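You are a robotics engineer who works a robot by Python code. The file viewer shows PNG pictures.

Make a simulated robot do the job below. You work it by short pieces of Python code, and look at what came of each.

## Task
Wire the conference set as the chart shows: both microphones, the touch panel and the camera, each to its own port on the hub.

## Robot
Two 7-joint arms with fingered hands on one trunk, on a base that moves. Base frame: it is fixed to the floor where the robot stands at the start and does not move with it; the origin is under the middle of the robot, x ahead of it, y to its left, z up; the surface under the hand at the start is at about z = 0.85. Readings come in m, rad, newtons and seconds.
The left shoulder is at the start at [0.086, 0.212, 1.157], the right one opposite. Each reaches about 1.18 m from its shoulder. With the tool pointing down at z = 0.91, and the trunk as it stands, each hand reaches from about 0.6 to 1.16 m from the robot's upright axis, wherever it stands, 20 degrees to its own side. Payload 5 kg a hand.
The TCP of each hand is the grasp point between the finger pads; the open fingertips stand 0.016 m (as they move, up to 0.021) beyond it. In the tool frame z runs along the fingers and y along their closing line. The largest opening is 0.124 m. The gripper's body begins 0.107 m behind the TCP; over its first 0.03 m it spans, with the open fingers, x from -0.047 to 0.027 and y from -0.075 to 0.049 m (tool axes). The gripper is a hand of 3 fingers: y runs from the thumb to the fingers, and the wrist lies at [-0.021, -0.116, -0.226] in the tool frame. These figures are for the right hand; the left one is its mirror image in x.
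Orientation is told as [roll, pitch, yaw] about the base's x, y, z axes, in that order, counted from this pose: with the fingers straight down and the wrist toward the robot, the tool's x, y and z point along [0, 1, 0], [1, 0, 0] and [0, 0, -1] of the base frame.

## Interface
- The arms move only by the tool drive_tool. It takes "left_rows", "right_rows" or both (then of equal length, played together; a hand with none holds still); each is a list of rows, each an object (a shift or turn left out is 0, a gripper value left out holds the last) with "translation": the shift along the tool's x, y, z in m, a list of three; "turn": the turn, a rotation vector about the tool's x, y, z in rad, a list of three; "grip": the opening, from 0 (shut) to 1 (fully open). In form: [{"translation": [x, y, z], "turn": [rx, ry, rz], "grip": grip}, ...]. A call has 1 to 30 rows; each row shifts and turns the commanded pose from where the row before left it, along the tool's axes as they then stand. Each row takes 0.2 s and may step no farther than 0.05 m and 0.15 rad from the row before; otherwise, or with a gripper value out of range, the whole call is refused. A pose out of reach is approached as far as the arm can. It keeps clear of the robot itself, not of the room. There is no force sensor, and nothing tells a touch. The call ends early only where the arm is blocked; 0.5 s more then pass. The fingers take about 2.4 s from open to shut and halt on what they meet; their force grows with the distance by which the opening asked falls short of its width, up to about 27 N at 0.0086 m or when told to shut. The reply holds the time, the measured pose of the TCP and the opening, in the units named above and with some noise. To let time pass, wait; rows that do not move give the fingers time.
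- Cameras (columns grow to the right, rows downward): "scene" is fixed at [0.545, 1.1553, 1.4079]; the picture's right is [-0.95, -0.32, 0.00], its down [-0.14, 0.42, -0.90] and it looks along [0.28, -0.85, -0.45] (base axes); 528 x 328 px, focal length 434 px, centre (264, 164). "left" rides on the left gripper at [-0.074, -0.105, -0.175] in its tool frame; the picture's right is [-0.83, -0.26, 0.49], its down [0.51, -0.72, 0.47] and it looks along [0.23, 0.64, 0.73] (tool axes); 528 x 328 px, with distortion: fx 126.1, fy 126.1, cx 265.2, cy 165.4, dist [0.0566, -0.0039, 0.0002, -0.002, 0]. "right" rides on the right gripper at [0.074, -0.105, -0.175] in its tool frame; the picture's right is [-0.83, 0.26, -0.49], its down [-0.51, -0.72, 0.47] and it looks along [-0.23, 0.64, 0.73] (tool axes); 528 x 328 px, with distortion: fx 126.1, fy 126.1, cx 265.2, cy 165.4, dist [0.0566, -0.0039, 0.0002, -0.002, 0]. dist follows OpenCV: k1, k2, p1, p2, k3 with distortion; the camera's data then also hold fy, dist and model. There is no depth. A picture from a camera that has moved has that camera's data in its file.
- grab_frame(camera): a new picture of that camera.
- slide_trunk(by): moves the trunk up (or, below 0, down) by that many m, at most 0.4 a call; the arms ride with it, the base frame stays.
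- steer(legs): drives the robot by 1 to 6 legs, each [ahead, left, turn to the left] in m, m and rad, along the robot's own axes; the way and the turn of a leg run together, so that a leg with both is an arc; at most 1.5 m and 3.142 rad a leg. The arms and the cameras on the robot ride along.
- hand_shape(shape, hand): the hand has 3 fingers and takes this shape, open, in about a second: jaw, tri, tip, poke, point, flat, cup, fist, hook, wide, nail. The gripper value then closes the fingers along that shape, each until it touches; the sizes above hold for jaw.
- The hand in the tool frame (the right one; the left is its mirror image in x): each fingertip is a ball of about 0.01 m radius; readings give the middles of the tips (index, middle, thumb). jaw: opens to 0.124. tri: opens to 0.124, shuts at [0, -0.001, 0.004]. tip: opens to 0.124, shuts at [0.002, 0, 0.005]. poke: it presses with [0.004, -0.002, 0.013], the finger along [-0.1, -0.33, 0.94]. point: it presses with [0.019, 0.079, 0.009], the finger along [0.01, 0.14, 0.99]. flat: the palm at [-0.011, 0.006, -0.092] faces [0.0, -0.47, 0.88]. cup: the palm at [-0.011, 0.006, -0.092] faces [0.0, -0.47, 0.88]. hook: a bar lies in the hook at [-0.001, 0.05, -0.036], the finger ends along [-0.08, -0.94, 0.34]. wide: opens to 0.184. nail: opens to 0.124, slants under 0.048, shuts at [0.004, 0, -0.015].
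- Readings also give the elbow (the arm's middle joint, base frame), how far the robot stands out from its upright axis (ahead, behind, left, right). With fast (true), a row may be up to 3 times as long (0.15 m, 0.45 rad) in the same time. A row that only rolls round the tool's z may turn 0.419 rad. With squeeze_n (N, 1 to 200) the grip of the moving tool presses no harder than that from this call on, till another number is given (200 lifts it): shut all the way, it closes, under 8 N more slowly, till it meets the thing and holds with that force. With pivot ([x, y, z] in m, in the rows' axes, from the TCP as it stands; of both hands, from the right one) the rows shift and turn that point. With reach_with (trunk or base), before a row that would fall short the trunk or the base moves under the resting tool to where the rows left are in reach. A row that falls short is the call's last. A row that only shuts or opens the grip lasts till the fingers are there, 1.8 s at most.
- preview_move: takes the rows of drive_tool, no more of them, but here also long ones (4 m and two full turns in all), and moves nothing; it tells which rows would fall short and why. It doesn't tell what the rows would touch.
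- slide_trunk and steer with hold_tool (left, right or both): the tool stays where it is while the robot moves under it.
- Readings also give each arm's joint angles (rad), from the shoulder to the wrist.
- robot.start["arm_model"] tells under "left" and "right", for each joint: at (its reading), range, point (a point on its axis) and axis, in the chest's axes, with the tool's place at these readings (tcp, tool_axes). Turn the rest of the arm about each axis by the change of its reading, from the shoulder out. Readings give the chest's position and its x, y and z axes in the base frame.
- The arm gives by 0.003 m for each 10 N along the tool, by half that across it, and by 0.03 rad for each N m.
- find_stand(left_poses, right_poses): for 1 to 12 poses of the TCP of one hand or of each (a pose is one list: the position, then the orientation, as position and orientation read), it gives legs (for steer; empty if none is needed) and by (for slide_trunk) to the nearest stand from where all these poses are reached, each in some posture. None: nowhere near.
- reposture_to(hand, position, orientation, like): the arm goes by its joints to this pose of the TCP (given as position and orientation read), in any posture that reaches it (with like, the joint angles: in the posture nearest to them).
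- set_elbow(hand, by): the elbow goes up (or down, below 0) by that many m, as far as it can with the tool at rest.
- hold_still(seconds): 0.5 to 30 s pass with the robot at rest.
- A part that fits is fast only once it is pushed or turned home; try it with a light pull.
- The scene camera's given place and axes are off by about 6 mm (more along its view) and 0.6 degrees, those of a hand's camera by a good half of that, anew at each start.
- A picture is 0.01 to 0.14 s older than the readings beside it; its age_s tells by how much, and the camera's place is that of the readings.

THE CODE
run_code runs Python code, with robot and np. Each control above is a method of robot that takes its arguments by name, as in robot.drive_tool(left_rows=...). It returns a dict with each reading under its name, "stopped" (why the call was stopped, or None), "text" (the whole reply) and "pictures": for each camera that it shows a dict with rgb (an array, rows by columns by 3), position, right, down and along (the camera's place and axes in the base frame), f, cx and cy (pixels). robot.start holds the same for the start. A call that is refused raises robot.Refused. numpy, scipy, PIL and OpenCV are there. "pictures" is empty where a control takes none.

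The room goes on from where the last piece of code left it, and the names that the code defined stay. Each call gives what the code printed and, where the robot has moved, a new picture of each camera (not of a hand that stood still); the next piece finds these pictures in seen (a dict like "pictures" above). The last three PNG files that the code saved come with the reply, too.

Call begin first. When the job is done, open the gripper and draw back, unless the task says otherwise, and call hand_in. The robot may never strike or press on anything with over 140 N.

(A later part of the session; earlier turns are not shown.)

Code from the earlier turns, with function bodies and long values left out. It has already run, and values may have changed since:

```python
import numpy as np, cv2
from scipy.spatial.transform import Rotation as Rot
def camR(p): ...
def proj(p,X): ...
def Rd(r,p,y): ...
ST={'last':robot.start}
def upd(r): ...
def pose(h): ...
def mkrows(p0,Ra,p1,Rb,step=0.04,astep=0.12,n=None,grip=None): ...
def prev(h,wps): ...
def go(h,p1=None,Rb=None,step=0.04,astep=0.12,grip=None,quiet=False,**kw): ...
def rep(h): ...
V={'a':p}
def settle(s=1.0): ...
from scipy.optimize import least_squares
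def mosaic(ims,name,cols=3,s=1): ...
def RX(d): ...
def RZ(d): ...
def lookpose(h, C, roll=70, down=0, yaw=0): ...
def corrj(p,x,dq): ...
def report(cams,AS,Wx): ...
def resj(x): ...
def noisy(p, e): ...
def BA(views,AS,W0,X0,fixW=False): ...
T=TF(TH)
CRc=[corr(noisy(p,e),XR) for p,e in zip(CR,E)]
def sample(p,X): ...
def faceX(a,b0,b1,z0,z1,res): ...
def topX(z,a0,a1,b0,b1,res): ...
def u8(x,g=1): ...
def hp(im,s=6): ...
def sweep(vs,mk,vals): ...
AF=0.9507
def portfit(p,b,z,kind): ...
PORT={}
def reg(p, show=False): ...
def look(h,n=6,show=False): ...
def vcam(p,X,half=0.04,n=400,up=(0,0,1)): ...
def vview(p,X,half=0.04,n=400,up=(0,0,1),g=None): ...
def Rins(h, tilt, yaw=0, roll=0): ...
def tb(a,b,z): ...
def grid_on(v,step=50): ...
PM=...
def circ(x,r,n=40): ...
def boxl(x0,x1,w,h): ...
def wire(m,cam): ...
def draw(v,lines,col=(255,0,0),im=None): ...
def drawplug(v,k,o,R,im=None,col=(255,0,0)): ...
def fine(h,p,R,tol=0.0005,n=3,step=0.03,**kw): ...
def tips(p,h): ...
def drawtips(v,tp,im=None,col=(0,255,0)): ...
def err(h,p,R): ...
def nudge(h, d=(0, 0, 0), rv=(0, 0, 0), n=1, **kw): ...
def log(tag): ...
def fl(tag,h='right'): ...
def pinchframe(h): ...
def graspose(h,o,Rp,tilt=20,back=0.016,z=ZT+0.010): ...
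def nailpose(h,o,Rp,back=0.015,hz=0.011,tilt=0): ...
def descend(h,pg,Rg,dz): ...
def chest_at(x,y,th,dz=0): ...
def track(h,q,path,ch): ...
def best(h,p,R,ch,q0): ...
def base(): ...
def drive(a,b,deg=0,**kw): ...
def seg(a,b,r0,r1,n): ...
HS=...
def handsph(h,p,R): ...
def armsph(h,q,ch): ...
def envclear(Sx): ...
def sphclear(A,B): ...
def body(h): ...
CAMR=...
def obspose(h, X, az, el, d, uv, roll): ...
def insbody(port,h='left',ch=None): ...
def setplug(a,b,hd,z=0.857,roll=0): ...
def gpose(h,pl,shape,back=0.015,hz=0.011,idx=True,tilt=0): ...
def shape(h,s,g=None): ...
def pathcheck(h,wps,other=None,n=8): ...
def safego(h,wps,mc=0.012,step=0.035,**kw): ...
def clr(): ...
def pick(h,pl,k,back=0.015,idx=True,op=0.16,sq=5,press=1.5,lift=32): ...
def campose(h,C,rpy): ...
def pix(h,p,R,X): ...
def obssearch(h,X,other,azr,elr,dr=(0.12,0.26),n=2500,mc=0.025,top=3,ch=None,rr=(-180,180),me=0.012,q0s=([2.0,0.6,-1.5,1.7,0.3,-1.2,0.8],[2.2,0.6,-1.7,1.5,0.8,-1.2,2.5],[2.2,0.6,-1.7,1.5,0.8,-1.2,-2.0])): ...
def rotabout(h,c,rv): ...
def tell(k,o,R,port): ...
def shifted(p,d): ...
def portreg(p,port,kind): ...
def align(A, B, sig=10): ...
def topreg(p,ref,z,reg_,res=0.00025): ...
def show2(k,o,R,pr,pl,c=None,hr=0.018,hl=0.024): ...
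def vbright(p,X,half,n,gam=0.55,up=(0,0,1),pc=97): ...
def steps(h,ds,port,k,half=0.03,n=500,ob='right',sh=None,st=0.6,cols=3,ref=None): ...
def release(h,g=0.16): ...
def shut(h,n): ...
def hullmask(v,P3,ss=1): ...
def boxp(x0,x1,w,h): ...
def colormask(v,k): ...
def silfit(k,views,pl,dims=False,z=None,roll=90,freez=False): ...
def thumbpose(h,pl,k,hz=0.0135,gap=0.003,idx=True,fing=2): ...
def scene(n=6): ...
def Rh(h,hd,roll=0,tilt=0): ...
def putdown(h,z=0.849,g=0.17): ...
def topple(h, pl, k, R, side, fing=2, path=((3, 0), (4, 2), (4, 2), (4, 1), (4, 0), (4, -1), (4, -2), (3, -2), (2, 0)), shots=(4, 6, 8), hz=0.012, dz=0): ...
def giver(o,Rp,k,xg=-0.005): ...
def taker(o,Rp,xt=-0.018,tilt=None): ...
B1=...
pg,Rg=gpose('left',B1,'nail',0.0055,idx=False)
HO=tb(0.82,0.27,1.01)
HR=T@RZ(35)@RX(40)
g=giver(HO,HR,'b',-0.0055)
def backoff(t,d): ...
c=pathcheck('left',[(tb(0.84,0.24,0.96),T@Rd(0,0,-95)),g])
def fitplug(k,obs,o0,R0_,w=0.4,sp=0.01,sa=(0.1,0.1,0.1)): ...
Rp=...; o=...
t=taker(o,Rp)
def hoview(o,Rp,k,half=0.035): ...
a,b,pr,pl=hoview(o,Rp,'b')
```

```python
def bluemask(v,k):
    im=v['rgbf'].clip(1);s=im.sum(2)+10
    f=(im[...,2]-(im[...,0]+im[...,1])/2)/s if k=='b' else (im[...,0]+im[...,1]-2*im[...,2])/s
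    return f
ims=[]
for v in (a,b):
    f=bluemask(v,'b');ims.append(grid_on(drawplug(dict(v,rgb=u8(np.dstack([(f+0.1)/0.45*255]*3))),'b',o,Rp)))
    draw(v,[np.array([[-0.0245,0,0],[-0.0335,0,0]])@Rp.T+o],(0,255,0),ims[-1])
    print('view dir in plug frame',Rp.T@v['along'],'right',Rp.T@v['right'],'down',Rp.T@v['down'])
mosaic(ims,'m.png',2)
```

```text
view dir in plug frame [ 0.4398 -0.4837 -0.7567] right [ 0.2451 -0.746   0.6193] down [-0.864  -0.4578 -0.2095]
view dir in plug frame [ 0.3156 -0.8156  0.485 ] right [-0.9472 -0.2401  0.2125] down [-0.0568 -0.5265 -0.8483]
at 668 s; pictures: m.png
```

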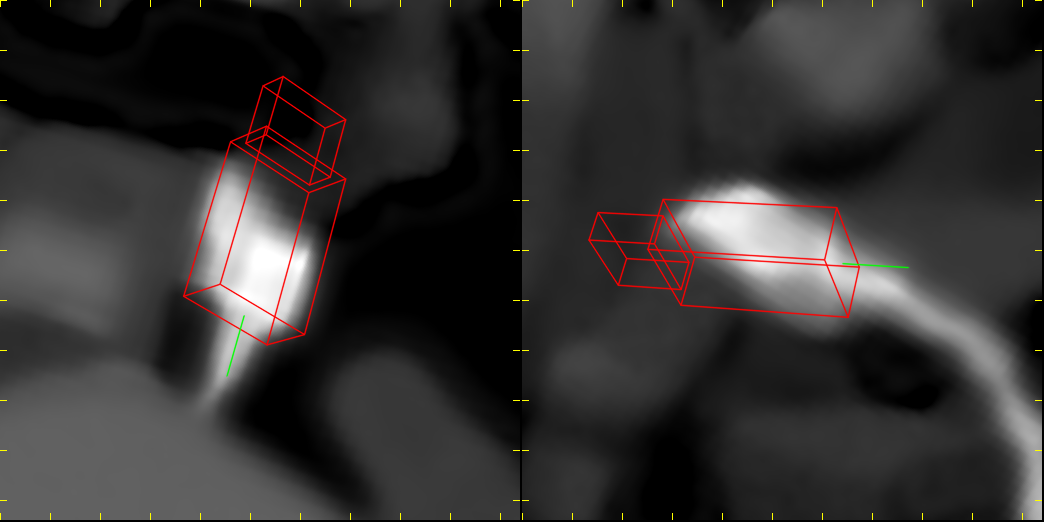

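```python
def plugsil(v,k,o,R):
    m=PM[k];e=0.0003
    return np.maximum(hullmask(v,boxp(-m['L'],0,m['w']-e,m['h']-e)@R.T+o),hullmask(v,np.r_[circ(-m['L'],0.0033,12),circ(-m['L']-0.009,0.0026,12)]@R.T+o))
def silfit6(k,views,o,Rp,xr=(-0.032,-0.013),sp=(0.004,0.004,0.004),sa=(0.04,0.25,0.25),lohi=None,excl=None,half=0.026,wt=0.12):
    lo,hi=lohi or ((0.0,0.17) if k=='b' else (0.36,0.62));o0,R0_=o.copy(),Rp.copy();x=np.zeros(6)
    vs=[vview(p,o-0.016*Rp[:,0],half,160) for p in views];ms=[((bluemask(v,k)-lo)/(hi-lo)).clip(0,1) for v in vs]
    def mk(x): Rn=R0_@Rot.from_rotvec(x[3:]*0.05).as_matrix();c=np.array([-0.018,0,0]);return o0+R0_@(c+x[:3]/1000)-Rn@c,Rn
    for outer in range(3):
        o,R=mk(x);ws=[]
        for i,v in enumerate(vs):
            ax=proj(v,np.array([[xr[0],0,0],[xr[1],0,0]])@R.T+o);u=ax[1]-ax[0];L=np.linalg.norm(u);u/=L;yy,xx=np.mgrid[:160,:160]
            s_=(xx-ax[0,0])*u[0]+(yy-ax[0,1])*u[1];t_=-(xx-ax[0,0])*u[1]+(yy-ax[0,1])*u[0];w=((s_>0)&(s_<L)&(abs(t_)<0.013/half*80)).astype(float)
            if excl is not None:
                for c in excl[i]:
                    uv=proj(v,c)[0];r=v['f']*0.011/np.linalg.norm(c-v['position']);w*=np.hypot(xx-uv[0],yy-uv[1])>r
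            ws.append(w)
        def f(x):
            o,R=mk(x);return np.concatenate([((cv2.GaussianBlur(plugsil(v,k,o,R),(0,0),2.5)-m)*w).ravel()*wt/0.1 for v,m,w in zip(vs,ms,ws)]+[x[:3]/1000/np.array(sp),x[3:]*0.05/np.array(sa)])
        for it in range(8):
            r=f(x);J=np.stack([(f(x+e*0.3)-f(x-e*0.3))/0.6 for e in np.eye(6)],1);x=x-np.linalg.lstsq(J,r,rcond=None)[0]
    print('silfit6 shift at -18',x[:3].round(1),'rot',np.degrees(x[3:]*0.05).round(1));return mk(x)
tp=tips(pr,'right')
o2,Rp2=silfit6('b',[pr,pl],o,Rp,excl=[[tp[2]],[]],sa=(0.01,0.25,0.25))
mosaic([drawplug(a,'b',o2,Rp2),drawplug(b,'b',o2,Rp2)],'m.png',2)
```

```text
silfit6 shift at -18 [1.3 1.1 0.2] rot [ -0.6 -10.8  10.5]
at 668 s; pictures: m.png
```

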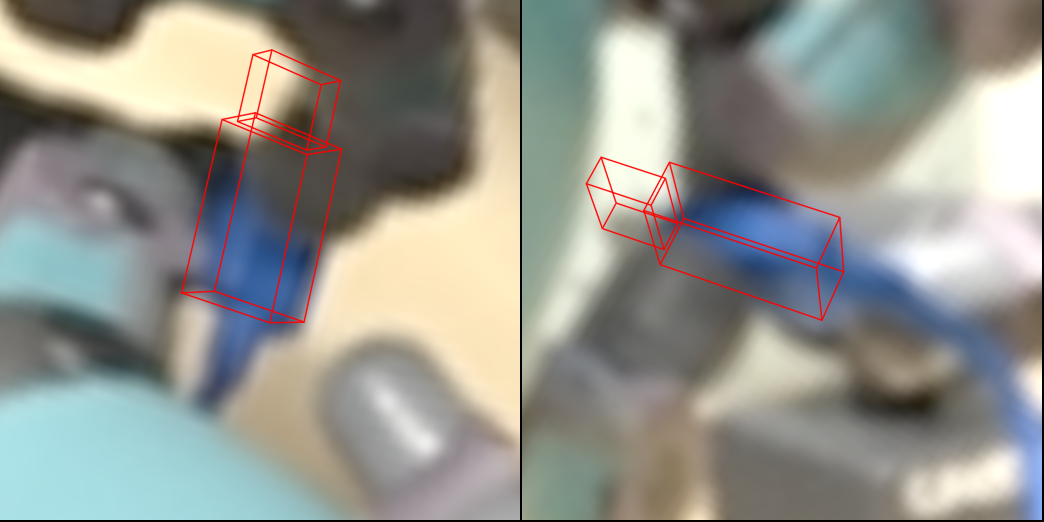

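```python
def center_taker(o,Rp,target=(-17.5,0,0),turn=True):
    pr=look('right',4);tp=tips(pr,'right');mid=((tp[0]+tp[2])/2-o)@Rp*1000;d=np.array(target)-mid
    print('mid',mid.round(1));nudge('right',(Rp@d)@T,n=max(1,int(np.linalg.norm(d)/4)));settle(1.0)
center_taker(o,Rp,(-17.5,0.3,-0.5))
a,b,pr,pl=hoview(o,Rp,'b')
```

```text
mid [-27.5   0.7   6. ]
right tips in plug frame [[-18.2, -23.9, -2.4], [-16.2, 24.3, -1.4]]
at 670 s; pictures: scene, right, m.png
```

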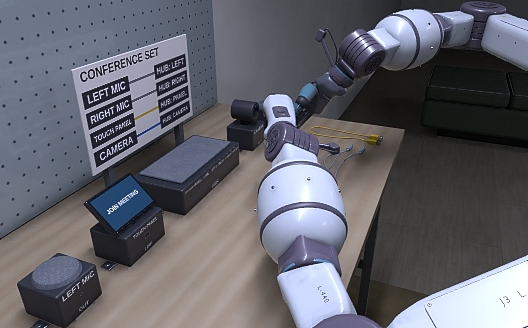

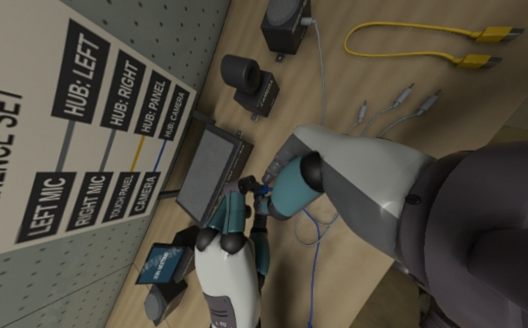

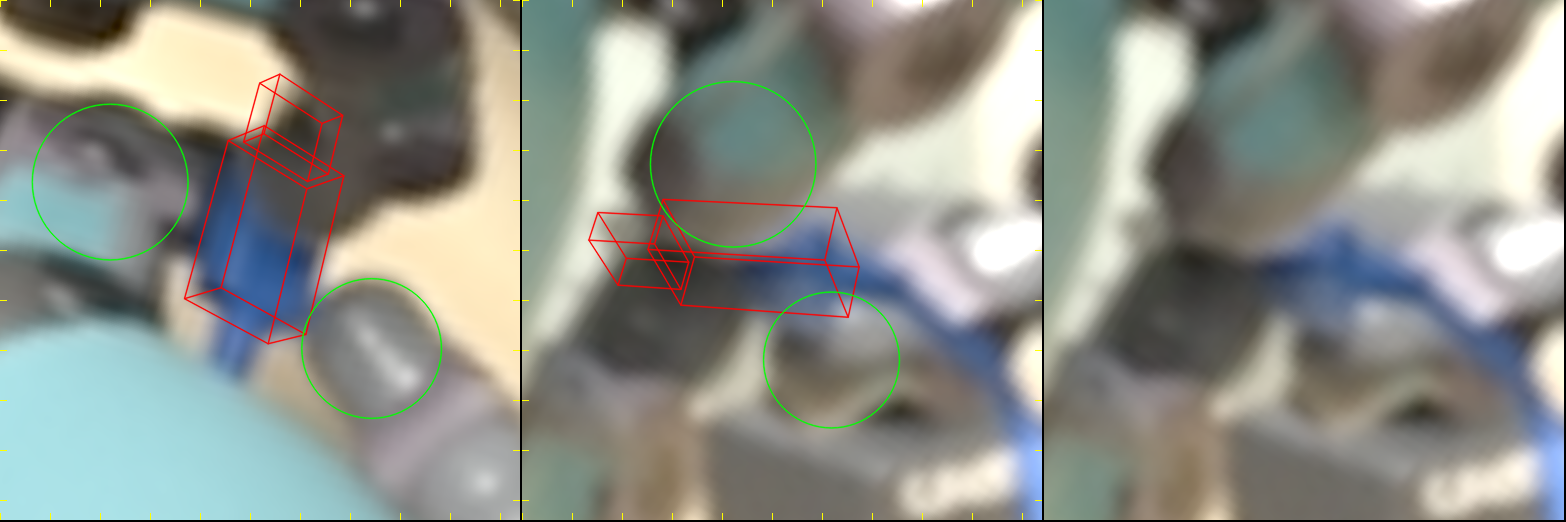

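```python
nudge('right',(Rp@[0,0,1.0])@T);settle(0.7)
shut('right',10);settle(0.7);fl('take');fl('give','left')
a,b,pr,pl=hoview(o,Rp,'b')
```

```text
take 674.1 w 0.011 gap 30.5 [[2.2, 15.7, 5.2], [-12.3, -2.7, -70.1], [0.1, -14.7, 3.4]]
give 674.1 w 0.0035 gap 25.6 [[-6.3, 11.3, -14.1], [11.5, -2.2, -71.4], [-3.8, -14.2, -15.1]]
right tips in plug frame [[-17.7, -17.2, 1.2], [-17.9, 13.3, 1.4]]
at 674 s; pictures: scene, right, m.png
```

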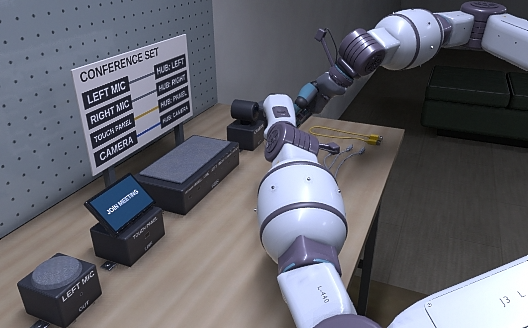

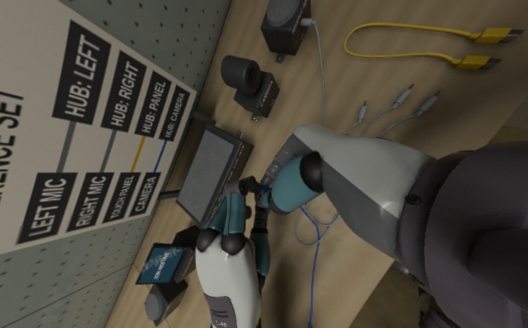

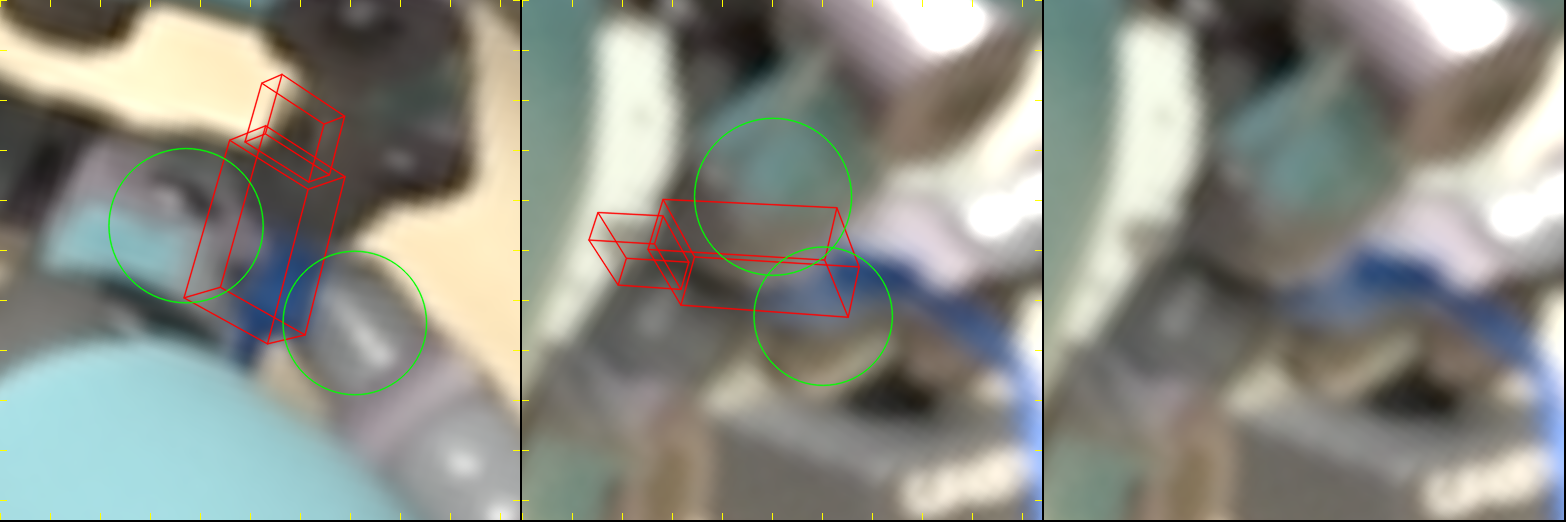

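```python
release('left',0.16);fl('take')
nudge('left',(Rp@[30,0,0])@T,n=5);nudge('left',(Rp@[15,40,0])@T,n=3);settle(1);fl('take')
pr=look('right',8);pl=look('left',8);c=o-Rp[:,0]*0.008
a=vbright(pr,c,0.03,520,0.7);b=vbright(pl,c,0.03,520,0.7)
mosaic([grid_on(drawplug(a,'b',o,Rp)),a,grid_on(drawplug(b,'b',o,Rp))],'m.png',3)
```

```text
take 678.1 w 0.01 gap 30.3 [[3.8, 16.0, 4.7], [-12.3, -2.7, -70.1], [0.0, -14.0, 3.8]]
take 681.5 w 0.0093 gap 31.0 [[3.8, 16.0, 4.7], [-12.3, -2.7, -70.1], [0.9, -14.9, 4.0]]
at 681 s; pictures: scene, left, m.png
```

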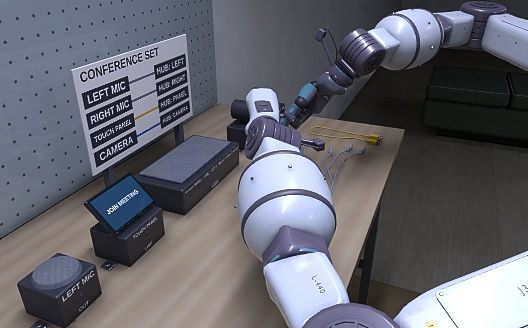

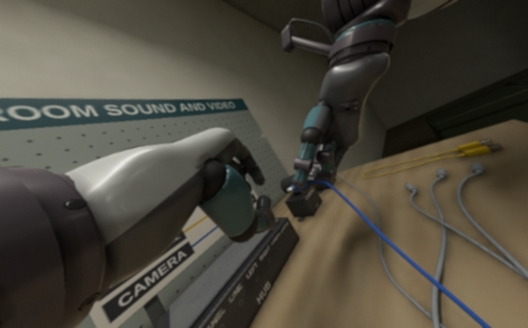

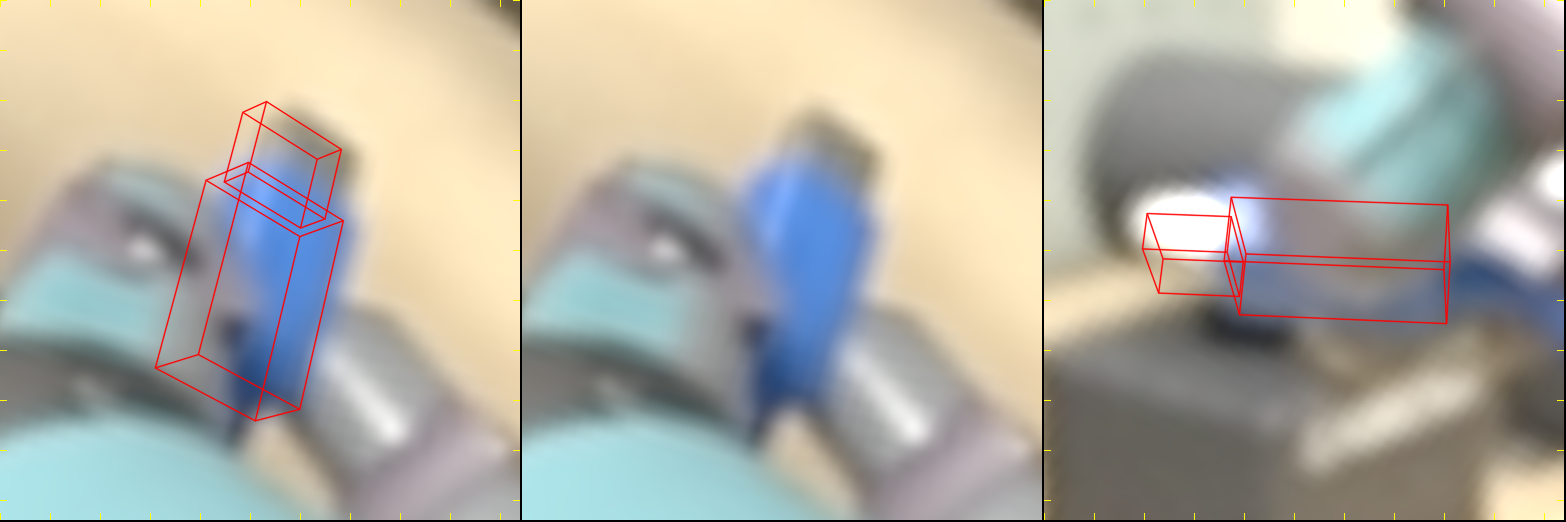

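```python
shut('right',18);fl('18')
def inhand(p,o,Rp): return p['right_R'].T@(o-p['right_p']),p['right_R'].T@Rp
def world(p,IH): return p['right_p']+p['right_R']@IH[0],p['right_R']@IH[1]
def toolfor(o,Rp,IH): R=Rp@IH[1].T;return o-R@IH[0],R
IH=inhand(pr,o+Rp@[0.001,-0.002,0],Rp)
safego('left',[(pose('left')[0]+T@[-0.03,0.10,0.05],pose('left')[1])])
wp=[toolfor(tb(0.85,0.17,0.97),T@RZ(15)@RX(15),IH),toolfor(tb(0.885,0.073,0.90),T,IH)]
prev('right',wp+[toolfor(T@PORT['CAM'],T,IH)]);pathcheck('right',wp)
for w in wp: go('right',*w,step=0.015,astep=0.07);fl('m')
settle(1);clr()
X=tb(0.885,0.073,0.90)
QL=([2.0,0.6,-1.5,1.7,0.3,-1.2,0.8],[1.6,0.6,-1.1,1.8,0.7,-0.4,0.5])
ol=obssearch('left',X,body('right'),(-100,-80),(3,25),dr=(0.10,0.2),q0s=QL,top=4,me=0.018)
```

```text
18 682.9 w 0.0083 gap 28.9 [[2.7, 15.2, 5.7], [-12.3, -1.7, -70.4], [0.2, -13.5, 3.3]]
path hand/arm/other/err [[0.13, 0.118, 0.039, 0.0]]
left [0.8476 0.3405 1.0779] [ -0.3 -49.9 -59.7] w 0.0197 elb [0.5014 0.9393 1.111 ] q [1.974, 0.93, -1.414, 1.946, 1.127, -0.12, 0.363]
every row is in reach
right fingertips at the last pose, as now bent (base frame): [[0.934, -0.018, 0.89], [0.869, 0.01, 0.925], [0.936, 0.012, 0.891]]
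path hand/arm/other/err [[0.102, 0.191, 0.125, 0.0], [0.032, 0.1, 0.177, 0.0]]
right [0.8383 0.0963 0.9735] [ 50.8  16.7 -84.9] w 0.0083 elb [ 0.3975 -0.214   1.1521] q [2.126, 0.965, -1.625, 2.115, 0.675, -1.55, 3.012]
m 687.2 w 0.0083 gap 28.9 [[2.7, 15.2, 5.7], [-12.3, -1.7, -70.4], [0.2, -13.5, 3.3]]
right [0.8669 0.0018 0.9033] [ 52.5   1.1 -99.4] w 0.0083 elb [ 0.4212 -0.1971  1.0987] q [1.955, 0.897, -1.632, 1.934, 0.394, -1.765, 3.016]
m 689.5 w 0.0083 gap 28.9 [[2.7, 15.2, 5.7], [-12.3, -1.7, -70.4], [0.2, -13.5, 3.3]]
clear env L 0.177/0.188 R 0.032/0.099  LR 0.178
 n 77
 mm/px 0.42 cl 0.028 0.021 az -87 el 24 d 0.10 uv 435 70 roll 112 C [0.879 0.167 0.942] [ 0.914 -0.002  1.074] [ 104.  -10. -139.] [ 2.13 -0.01 -1.91  1.02 -2.09 -0.77  2.26]
 mm/px 0.43 cl 0.020 0.041 az -80 el 14 d 0.11 uv 454 106 roll 99 C [0.867 0.174 0.925] [0.938 0.035 1.077] [ 104.  -28. -139.] [ 2.05  0.03 -1.84  1.02 -1.96 -0.83  2.34]
 mm/px 0.46 cl 0.033 0.034 az -81 el 21 d 0.12 uv 442 264 roll 99 C [0.869 0.179 0.942] [ 0.859 -0.011  1.047] [  84.  -33. -165.] [ 1.95 -0.15 -1.52  0.59  0.16  1.22  0.31]
 mm/px 0.46 cl 0.030 0.036 az -92 el 13 d 0.12 uv 447 79 roll 107 C [0.889 0.186 0.925] [0.917 0.043 1.088] [ 111.  -21. -149.] [ 2.08  0.01 -1.92  0.94 -2.07 -1.05  2.41]
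at 690 s; pictures: scene, right, left
```

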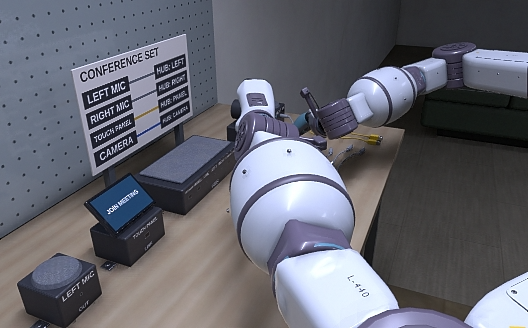

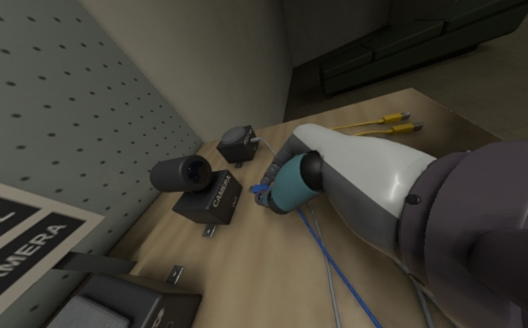

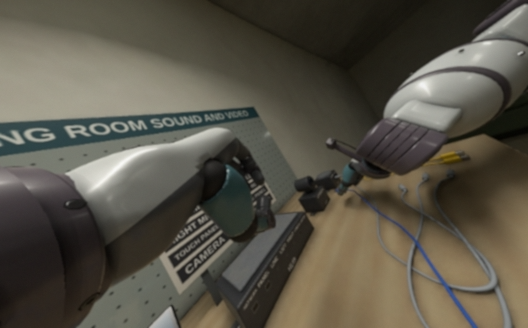

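```python
upd(robot.set_elbow(hand='right',by=-0.07));settle(1);rep('right');clr()
ol=obssearch('left',X,np.r_[body('right'),body('right')+np.r_[T@[0.05,0,0],0]],(-85,-65),(3,22),dr=(0.10,0.22),q0s=QL,top=5,me=0.02,rr=(-90,10),n=4000)
```

```text
right [0.8668 0.0018 0.9033] [ 52.5   1.1 -99.4] w 0.0083 elb [ 0.4083 -0.1901  1.0291] q [1.712, 0.883, -1.318, 1.936, 0.257, -1.82, 2.852]
clear env L 0.177/0.187 R 0.032/0.090  LR 0.178
 n 65
 mm/px 0.64 cl 0.024 0.055 az -81 el 12 d 0.17 uv 458 62 roll 72 C [0.859 0.236 0.935] [1.016 0.139 1.05 ] [  84.  -46. -112.] [ 1.91  0.19 -1.54  1.17 -1.64 -0.49  2.16]
 mm/px 0.67 cl 0.021 0.043 az -70 el 6 d 0.18 uv 459 64 roll 54 C [0.824 0.239 0.918] [1.024 0.202 0.997] [ 61. -58. -79.] [ 1.79  0.25 -1.44  1.31 -1.   -0.6   1.67]
 mm/px 0.69 cl 0.028 0.037 az -69 el 4 d 0.17 uv 449 72 roll 61 C [0.822 0.235 0.911] [1.01  0.195 1.013] [ 74. -58. -92.] [ 1.79  0.25 -1.47  1.32 -1.17 -0.65  1.74]
 mm/px 0.69 cl 0.027 0.036 az -70 el 4 d 0.18 uv 457 82 roll 57 C [0.825 0.239 0.913] [1.016 0.193 1.007] [ 68. -61. -90.] [ 1.79  0.25 -1.46  1.29 -1.21 -0.61  1.88]
 mm/px 0.71 cl 0.031 0.053 az -74 el 7 d 0.18 uv 432 55 roll 61 C [0.838 0.241 0.922] [1.03  0.18  1.005] [ 67. -51. -88.] [ 1.79  0.22 -1.39  1.26 -1.08 -0.44  1.6 ]
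at 693 s; pictures: scene
```

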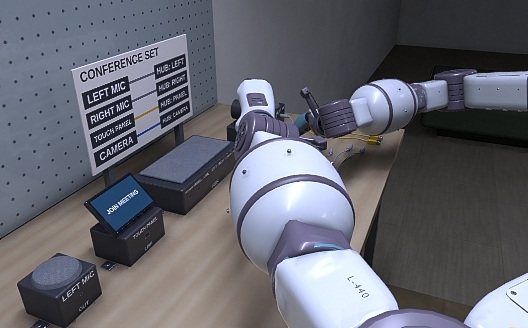

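```python
shape('left','tip',0.05)
ob=lookpose('left',[0.835,0.245,0.925],45,-4,-22);print(ob[0]@T,pix('left',*ob,[X,T@PORT['CAM'],X-T@[0.035,0,0]]))
if safego('left',[(ob[0]+T@[-0.04,0.06,0.07],ob[1]),ob],step=0.02):
    clr();pr=look('right',10,True);pl=look('left',10,True);o,Rp=world(pr,IH);c=o-Rp[:,0]*0.003
    a=vbright(pr,c,0.022,520,0.7);b=vbright(pl,c,0.022,520,0.7)
    mosaic([grid_on(drawplug(a,'b',o,Rp)),grid_on(drawplug(b,'b',o,Rp)),b],'m.png',3)
    print(portfit(pr,0.073,0.8889,'r'),portfit(pl,0.073,0.8889,'r'))
```

```text
tip 697.2 w 0.0063 gap 27.4 [[-2.8, 13.1, 5.5], [13.0, -5.1, -55.5], [0.2, -14.1, 4.1]]
[1.0459 0.2327 0.977 ] [[ 420.  -70.]
 [ 371.   61.]
 [ 497. -251.]]
path hand/arm/other/err [[0.082, 0.039, 0.07, 0.0], [0.012, 0.009, 0.058, 0.0]]
NOT MOVED
at 697 s; pictures: scene, left
```

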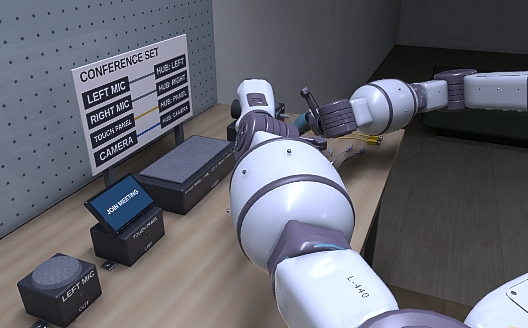

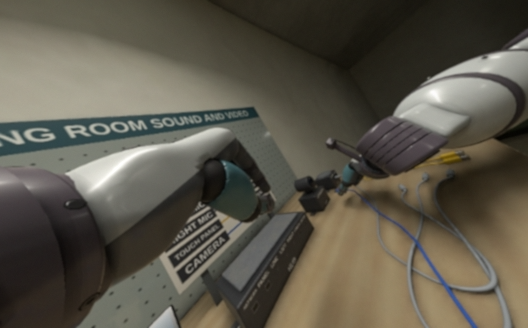

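```python
ob=ol[4][:2];up=(ob[0]+T@[-0.03,0.05,0.07],ob[1]);print(pix('left',*ob,[X,T@PORT['CAM'],X-T@[0.025,0,0]]))
prev('left',[up,ob])
if safego('left',[up],step=0.02):
    clr()
    if ST['last']['left_elbow'][2]<1.08: upd(robot.set_elbow(hand='left',by=1.10-ST['last']['left_elbow'][2]));rep('left')
    if safego('left',[ob],step=0.02):
        clr();pr=look('right',10,True);pl=look('left',10,True);o,Rp=world(pr,IH);c=o-Rp[:,0]*0.003
        a=vbright(pr,c,0.022,520,0.7);b=vbright(pl,c,0.022,520,0.7)
        mosaic([grid_on(drawplug(a,'b',o,Rp)),grid_on(drawplug(b,'b',o,Rp)),b],'m.png',3)
        print(portfit(pr,0.073,0.8889,'r'),portfit(pl,0.073,0.8889,'r'))
```

```text
[[432.  55.]
 [391. 133.]
 [474.  -5.]]
every row is in reach
left fingertips at the last pose, as now bent (base frame): [[1.044, 0.083, 1.012], [0.996, 0.127, 1.023], [1.045, 0.103, 0.994]]
path hand/arm/other/err [[0.101, -0.018, 0.073, 0.0]]
NOT MOVED
at 697 s; pictures: scene
```

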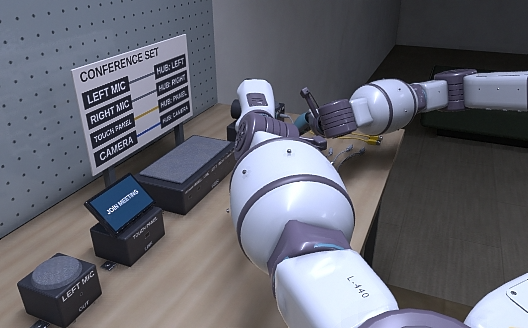

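```python
def stepgo(h,p1,Rb,zel=1.08,ds=0.04,da=0.18,mc=0.01):
    p0,Ra=pose(h);p1=np.array(p1,float);rv=Rot.from_matrix(Ra.T@Rb).as_rotvec();n=max(1,int(np.ceil(np.linalg.norm(p1-p0)/ds)),int(np.ceil(np.linalg.norm(rv)/da)))
    oth=body('left' if h=='right' else 'right');P=[(p0+(p1-p0)*t,Ra@Rot.from_rotvec(rv*t).as_matrix()) for t in np.linspace(0,1,n+1)]
    c=min(min(envclear(handsph(h,*w)),sphclear(handsph(h,*w),oth)) for w in P[1:])
    if c<mc: print('NOT MOVED hand clearance %.3f'%c);return False
    for w0,w1 in zip(P[:-1],P[1:]):
        z=ST['last'][h+'_elbow'][2]
        if z<zel: upd(robot.set_elbow(hand=h,by=float(zel+0.03-z)))
        r=upd(robot.drive_tool(**{h+'_rows':mkrows(*w0,*w1,n=2)}))
        A=body(h)[len(HS):]
        if r.get('stopped') or envclear(A)<0.015: print('halt, arm clearance %.3f'%envclear(A));rep(h);return False
    settle(1.0);rep(h);return True
if stepgo('left',*up,zel=1.1) and stepgo('left',*ob,zel=1.1):
    clr();pr=look('right',10,True);pl=look('left',10,True);o,Rp=world(pr,IH);c=o-Rp[:,0]*0.003
    a=vbright(pr,c,0.022,520,0.7);b=vbright(pl,c,0.022,520,0.7)
    mosaic([grid_on(drawplug(a,'b',o,Rp)),grid_on(drawplug(b,'b',o,Rp)),b],'m.png',3)
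    print(portfit(pr,0.073,0.8889,'r'),portfit(pl,0.073,0.8889,'r'))
```

```text
left [1.0146 0.1496 1.0754] [ 67.7 -50.5 -93.4] w 0.0063 elb [0.6313 0.7087 1.1235] q [2.075, 0.377, -1.698, 1.487, -0.82, -0.616, 1.66]
left [1.0422 0.0906 1.005 ] [ 67.8 -51.1 -93.6] w 0.0063 elb [0.644  0.6271 1.1062] q [2.049, 0.208, -1.822, 1.253, -0.962, -0.682, 1.881]
clear env L 0.031/0.055 R 0.032/0.089  LR 0.080
right dots 56 [ 1.12 -0.33 -0.98] [-0.02  0.01  0.04]
left dots 36 [-0.32 -0.24  0.95] [-0.03 -0.01 -0.01]
(0.45161527395248413, 0.07329999999999999, 0.8899, np.float64(0.013599999999999998), np.float64(0.007200000000000001)) (0.6494649648666382, 0.07179999999999999, 0.8886000000000001, np.float64(0.014399999999999996), np.float64(0.006))
at 714 s; pictures: scene, left, m.png
```

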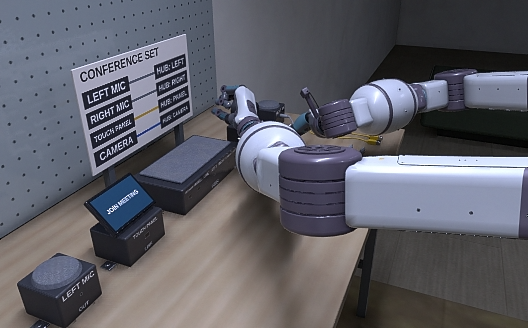

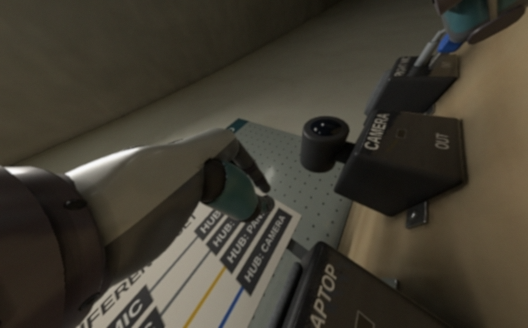

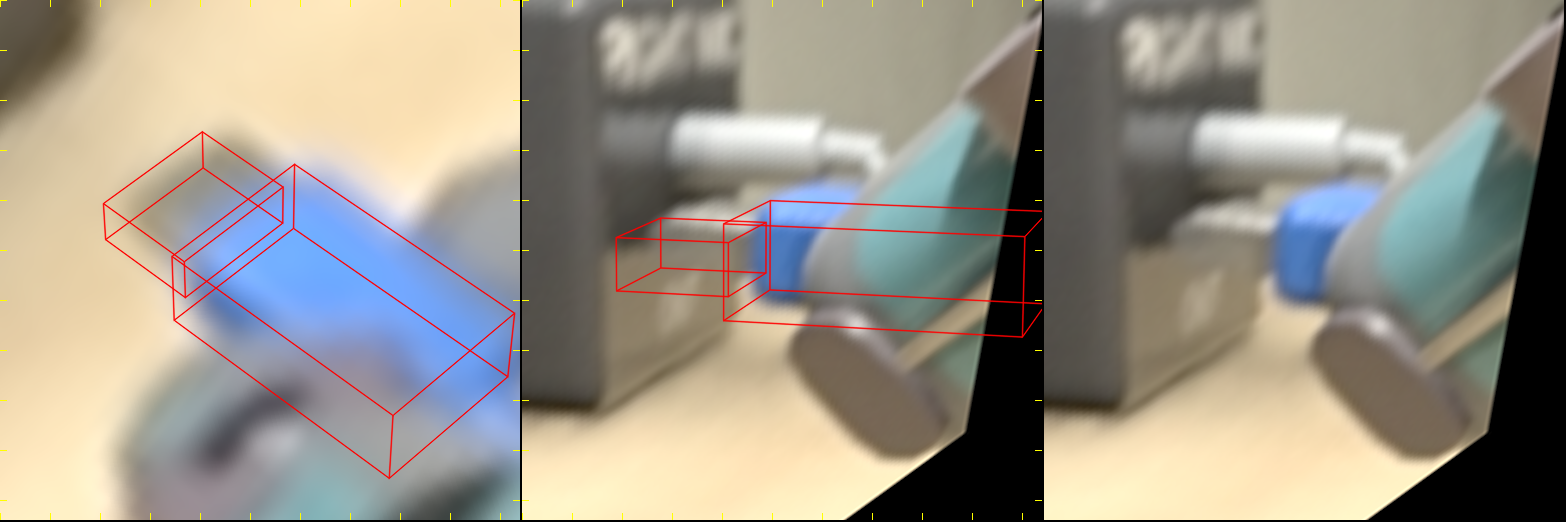

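```python
def adj(k,o,Rp,items,**kw):
    # items: (view, local point, (du,dv)) seen offset from the drawn model
    return fitplug(k,[(v,l,proj(v,o+Rp@np.array(l))[0]+np.array(d)) for v,l,d in items],o,Rp,**kw)
o1,Rp1=adj('b',o,Rp,[(a,(0,0,0),(13,-8)),(a,(0.0097,0,0),(16,-6)),(b,(0,0,0),(29,-17)),(b,(0.0097,0,0),(32,-15)),(b,(-0.01,0,0),(29,-20)),(a,(-0.015,0,0),(13,-9))],sa=(0.02,0.06,0.06))
def pan(k,o,Rp,vs,name='m.png'): mosaic([grid_on(drawplug(v,k,o,Rp)) for v in vs]+[grid_on(v) for v in vs],name,len(vs))
c=o1+Rp1[:,0]*0.0;a=vbright(pr,c,0.018,520,0.9,pc=99.5);b=vbright(pl,c,0.018,520,0.9,pc=99.5);pan('b',o1,Rp1,[a,b]);tell('b',o1,Rp1,'CAM')
```

```text
res mm [ 0.5   0.39  0.33  0.26 -0.42 -0.27 -0.66 -0.17 -0.41 -0.3   0.41  0.44] shift [-2.1 -0.2  1.8] rot [ 0.   1.7 -1.4]
tip-port mm [-54.76  -1.58  12.08] yaw -1.3 pitch(up) -1.3 roll -0.3
at 714 s; pictures: m.png
```

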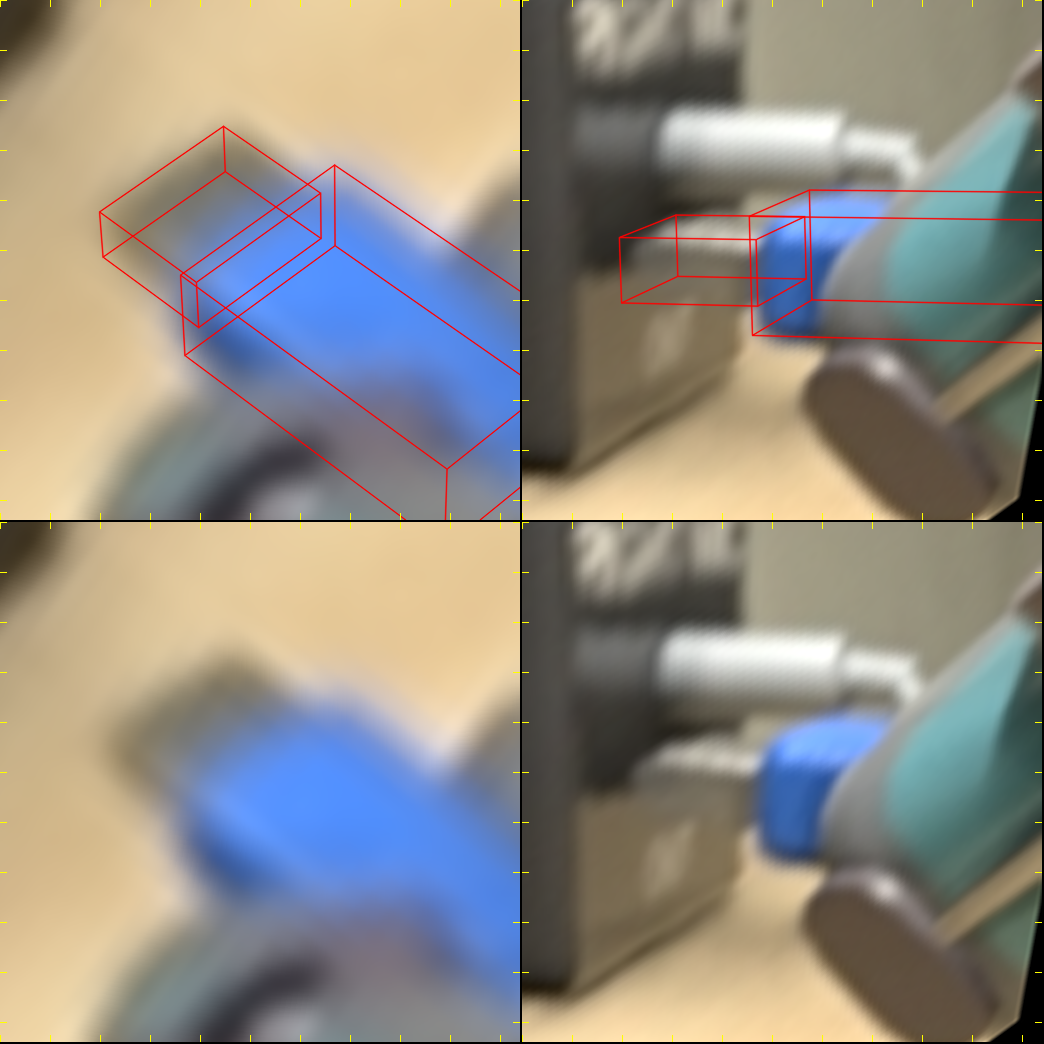

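```python
IH=inhand(pr,o1,Rp1)
def aim(k,port,o,Rp,gap,h='right',turn=True,step=5):
    # move so the plug now at (o,Rp) ends square, its tip 'gap' mm before the port
    p,R=pose(h);Q=T@Rp.T if turn else np.eye(3);tip=o+Rp[:,0]*PM[k]['l'];tgt=T@(PORT[port]-[gap/1000,0,0])
    p1=tgt+Q@(p-tip);d=(p1-p)@T*1000;rv=np.degrees(Rot.from_matrix(Q).as_rotvec()@T);print('aim',d.round(1),rv.round(1))
    nudge(h,d,rv,n=max(1,int(np.linalg.norm(d)/step)));settle(1.2)
def portlines(port,k):
    m=PM[k];c=PORT[port]
    if m['kind']=='o': return [(circ(0,0.0026)+c)@T.T]
    w,h=(0.0139,0.0064) if k=='b' else (0.0136,0.0099)
    return [(boxl(0,0,w,h)[0]+c)@T.T]
def atport(k,port,o,Rp,views,half=0.018,gam=0.75):
    c=T@(PORT[port]-[0.007,0,0]);vs=[vbright(p,c,half,520,gam,pc=99) for p in views]
    mosaic([grid_on(draw(v,portlines(port,k),(0,255,0),drawplug(v,k,o,Rp))) for v in vs]+[grid_on(v) for v in vs],'m.png',len(vs));tell(k,o,Rp,port);return vs
aim('b','CAM',o1,Rp1,9);fl('a');rep('right')
pr=look('right',12,True);pl=look('left',12,True);o,Rp=world(pr,IH)
a,b=atport('b','CAM',o,Rp,[pr,pl])
```

```text
aim [ 45.7   0.8 -12.8] [ 0.3 -1.3  1.3]
a 717.8 w 0.0096 gap 29.6 [[3.0, 15.1, 4.4], [-12.4, -2.4, -71.6], [1.3, -14.5, 4.5]]
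right [ 0.912  -0.0013  0.8898] [ 53.9   1.4 -97.9] w 0.0096 elb [ 0.4207 -0.1749  1.0194] q [1.71, 0.836, -1.323, 1.815, 0.22, -1.716, 2.836]
right dots 54 [ 0.51 -1.12 -0.83] [-0.07  0.03 -0.01]
left dots 35 [-0.25 -0.33  0.98] [-0.04 -0.01 -0.01]
tip-port mm [-10.71  -0.36  -0.54] yaw 0.1 pitch(up) 0.0 roll -0.1
at 718 s; pictures: scene, right, m.png
```

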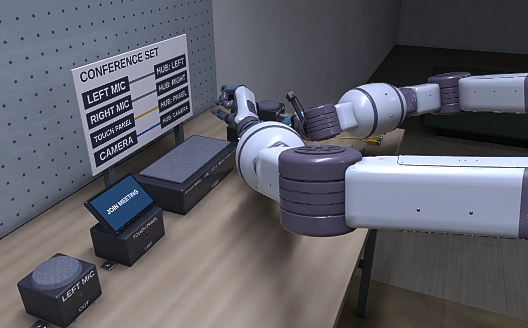

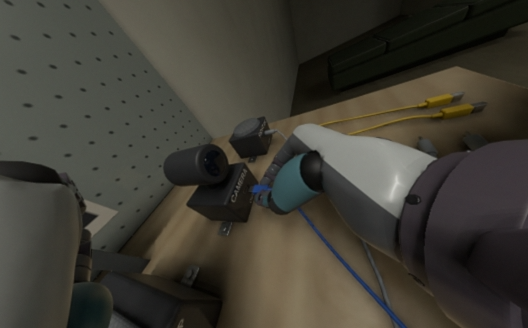

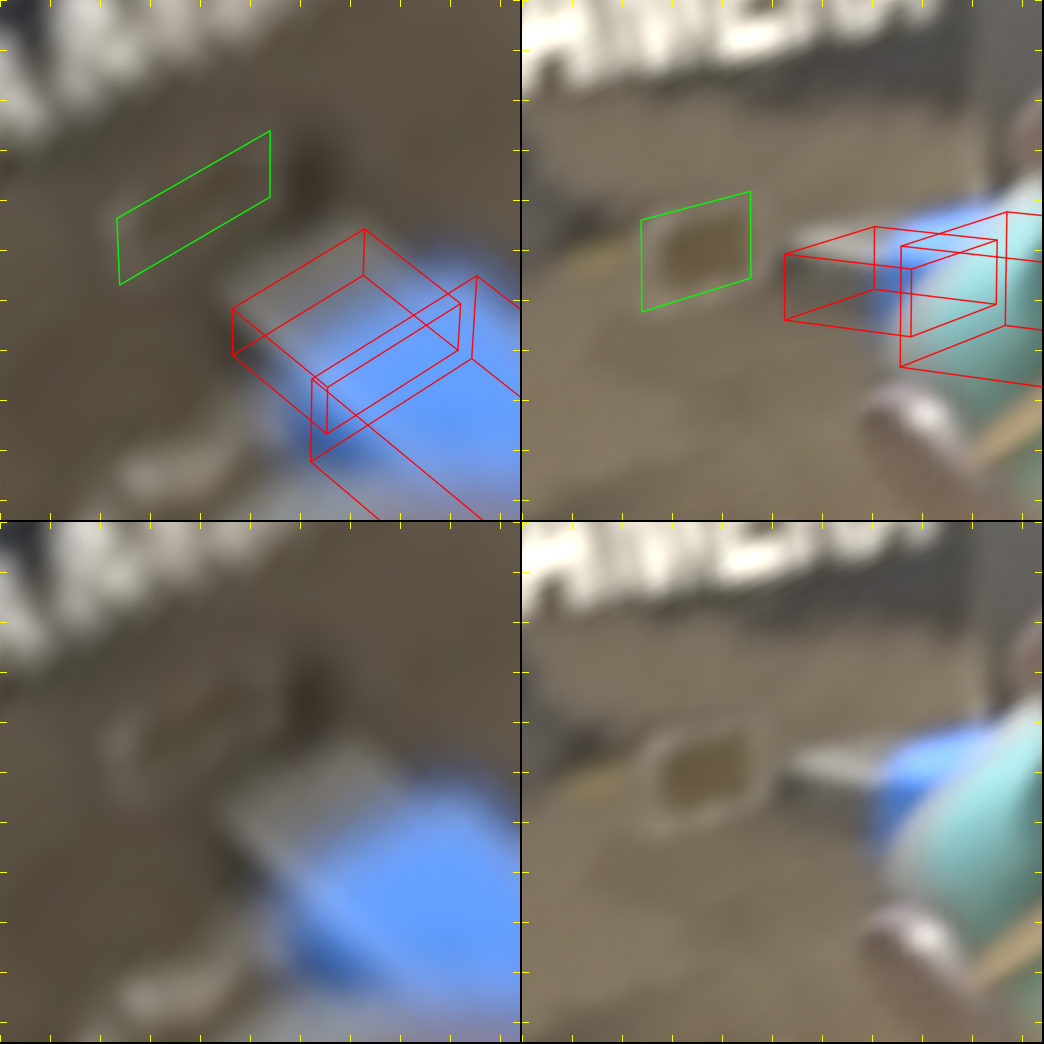

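```python
for q in (pr,V['t'],V['ov'],V['o']): print(q['right_R'].T@(q['position']-q['right_p']),np.degrees(Rot.from_matrix(CAMR['right'].T@q['right_R'].T@camR(q)).as_rotvec()).round(2))
def facereg(p,ref,b0,b1,z0=0.895,z1=0.925):
    X=faceX(AF,b0,b1,z0-0.0075,z1+0.0075,0.00025);dx,dy,mx=align(sample(ref,X),sample(p,X),8);d=[0,dx*0.25,dy*0.25];print('facereg %.2f'%mx,np.round(d,2));return shifted(p,d)
pr2=facereg(pr,CRc[14],0.03,0.116,0.899,0.917);pl2=facereg(pl,CRc[14],0.03,0.116,0.899,0.917)
a2=dict(a,position=pr2['position']);b2=dict(b,position=pl2['position'])
def obs(v,o,Rp,l,d): return proj(v,o+Rp@np.array(l))[0]+np.array(d)
O=[(a2,l,obs(a,o,Rp,l,(-16,-21))) for l in [(0,0,0),(0.0097,0,0)]]+[(b2,l,obs(b,o,Rp,l,(-21,-11))) for l in [(0,0,0),(0.0097,0,0)]]
o1,Rp1=fitplug('b',O,o,Rp,sa=(0.01,0.02,0.02))
a,b=atport('b','CAM',o1,Rp1,[pr2,pl2])
```

```text
[ 0.0704 -0.1073 -0.1739] [-0.22 -0.07 -0.21]
[ 0.0712 -0.1083 -0.173 ] [-0.24 -0.06 -0.2 ]
[ 0.0717 -0.1043 -0.1745] [-0.22 -0.17 -0.33]
[ 0.0713 -0.1068 -0.1734] [-0.27 -0.06 -0.26]
facereg 0.72 [ 0.    0.02 -0.66]
facereg 0.75 [0.   0.71 0.51]
res mm [-0.27 -0.17 -0.26 -0.15  0.26  0.1   0.32  0.12] shift [1.3 0.7 1. ] rot [ 0. -0.  0.]
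tip-port mm [-9.39  0.33  0.47] yaw 0.1 pitch(up) 0.0 roll -0.1
at 718 s; pictures: m.png
```

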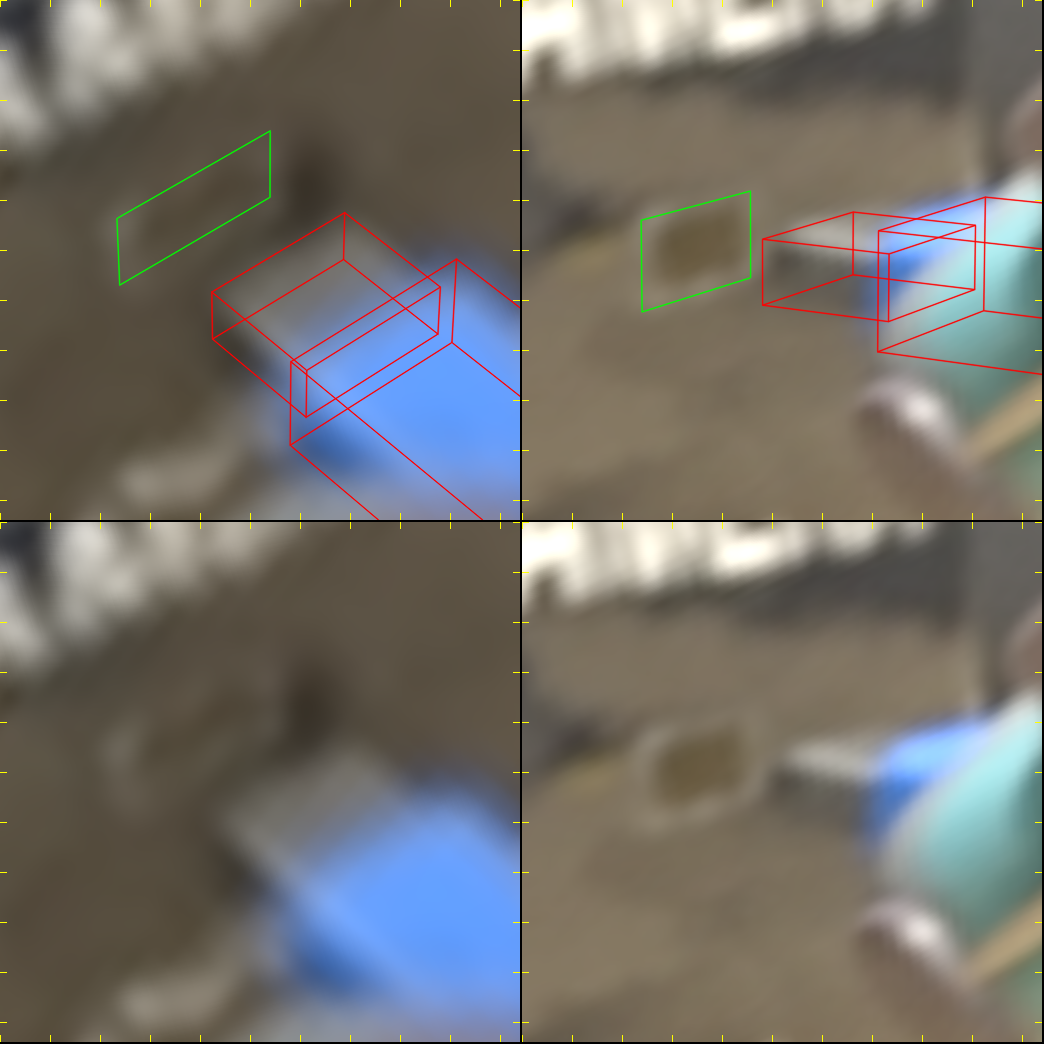

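```python
steps('right',[[7,-0.3,-0.4]],'CAM','b',ob='left',sh=[0,0.71,0.51],ref=-0.0024-PM['b']['l'],half=0.022,n=600)
pl_=V['last'];pr_=look('right',8)
print(PM['b'])
o2=o1+T@np.array([7,-0.3,-0.4])/1000
vs=atport('b','CAM',o2,Rp1,[pl_,pr_])
```

```text
[ 7.  -0.3 -0.4] lag [-0.5  0.2  1.4]  719.1 w 0.0096 gap 29.6 [[3.0, 15.1, 4.4], [-12.4, -2.4, -71.6], [1.3, -14.5, 4.5]]
{'kind': 'r', 'L': 0.0245, 'w': 0.0148, 'h': 0.008, 'l': 0.0097, 'wp': 0.012, 'hp': 0.0045, 'ls': 0.009}
tip-port mm [-2.39  0.03  0.07] yaw 0.1 pitch(up) 0.0 roll -0.1
at 719 s; pictures: scene, right, m.png
```

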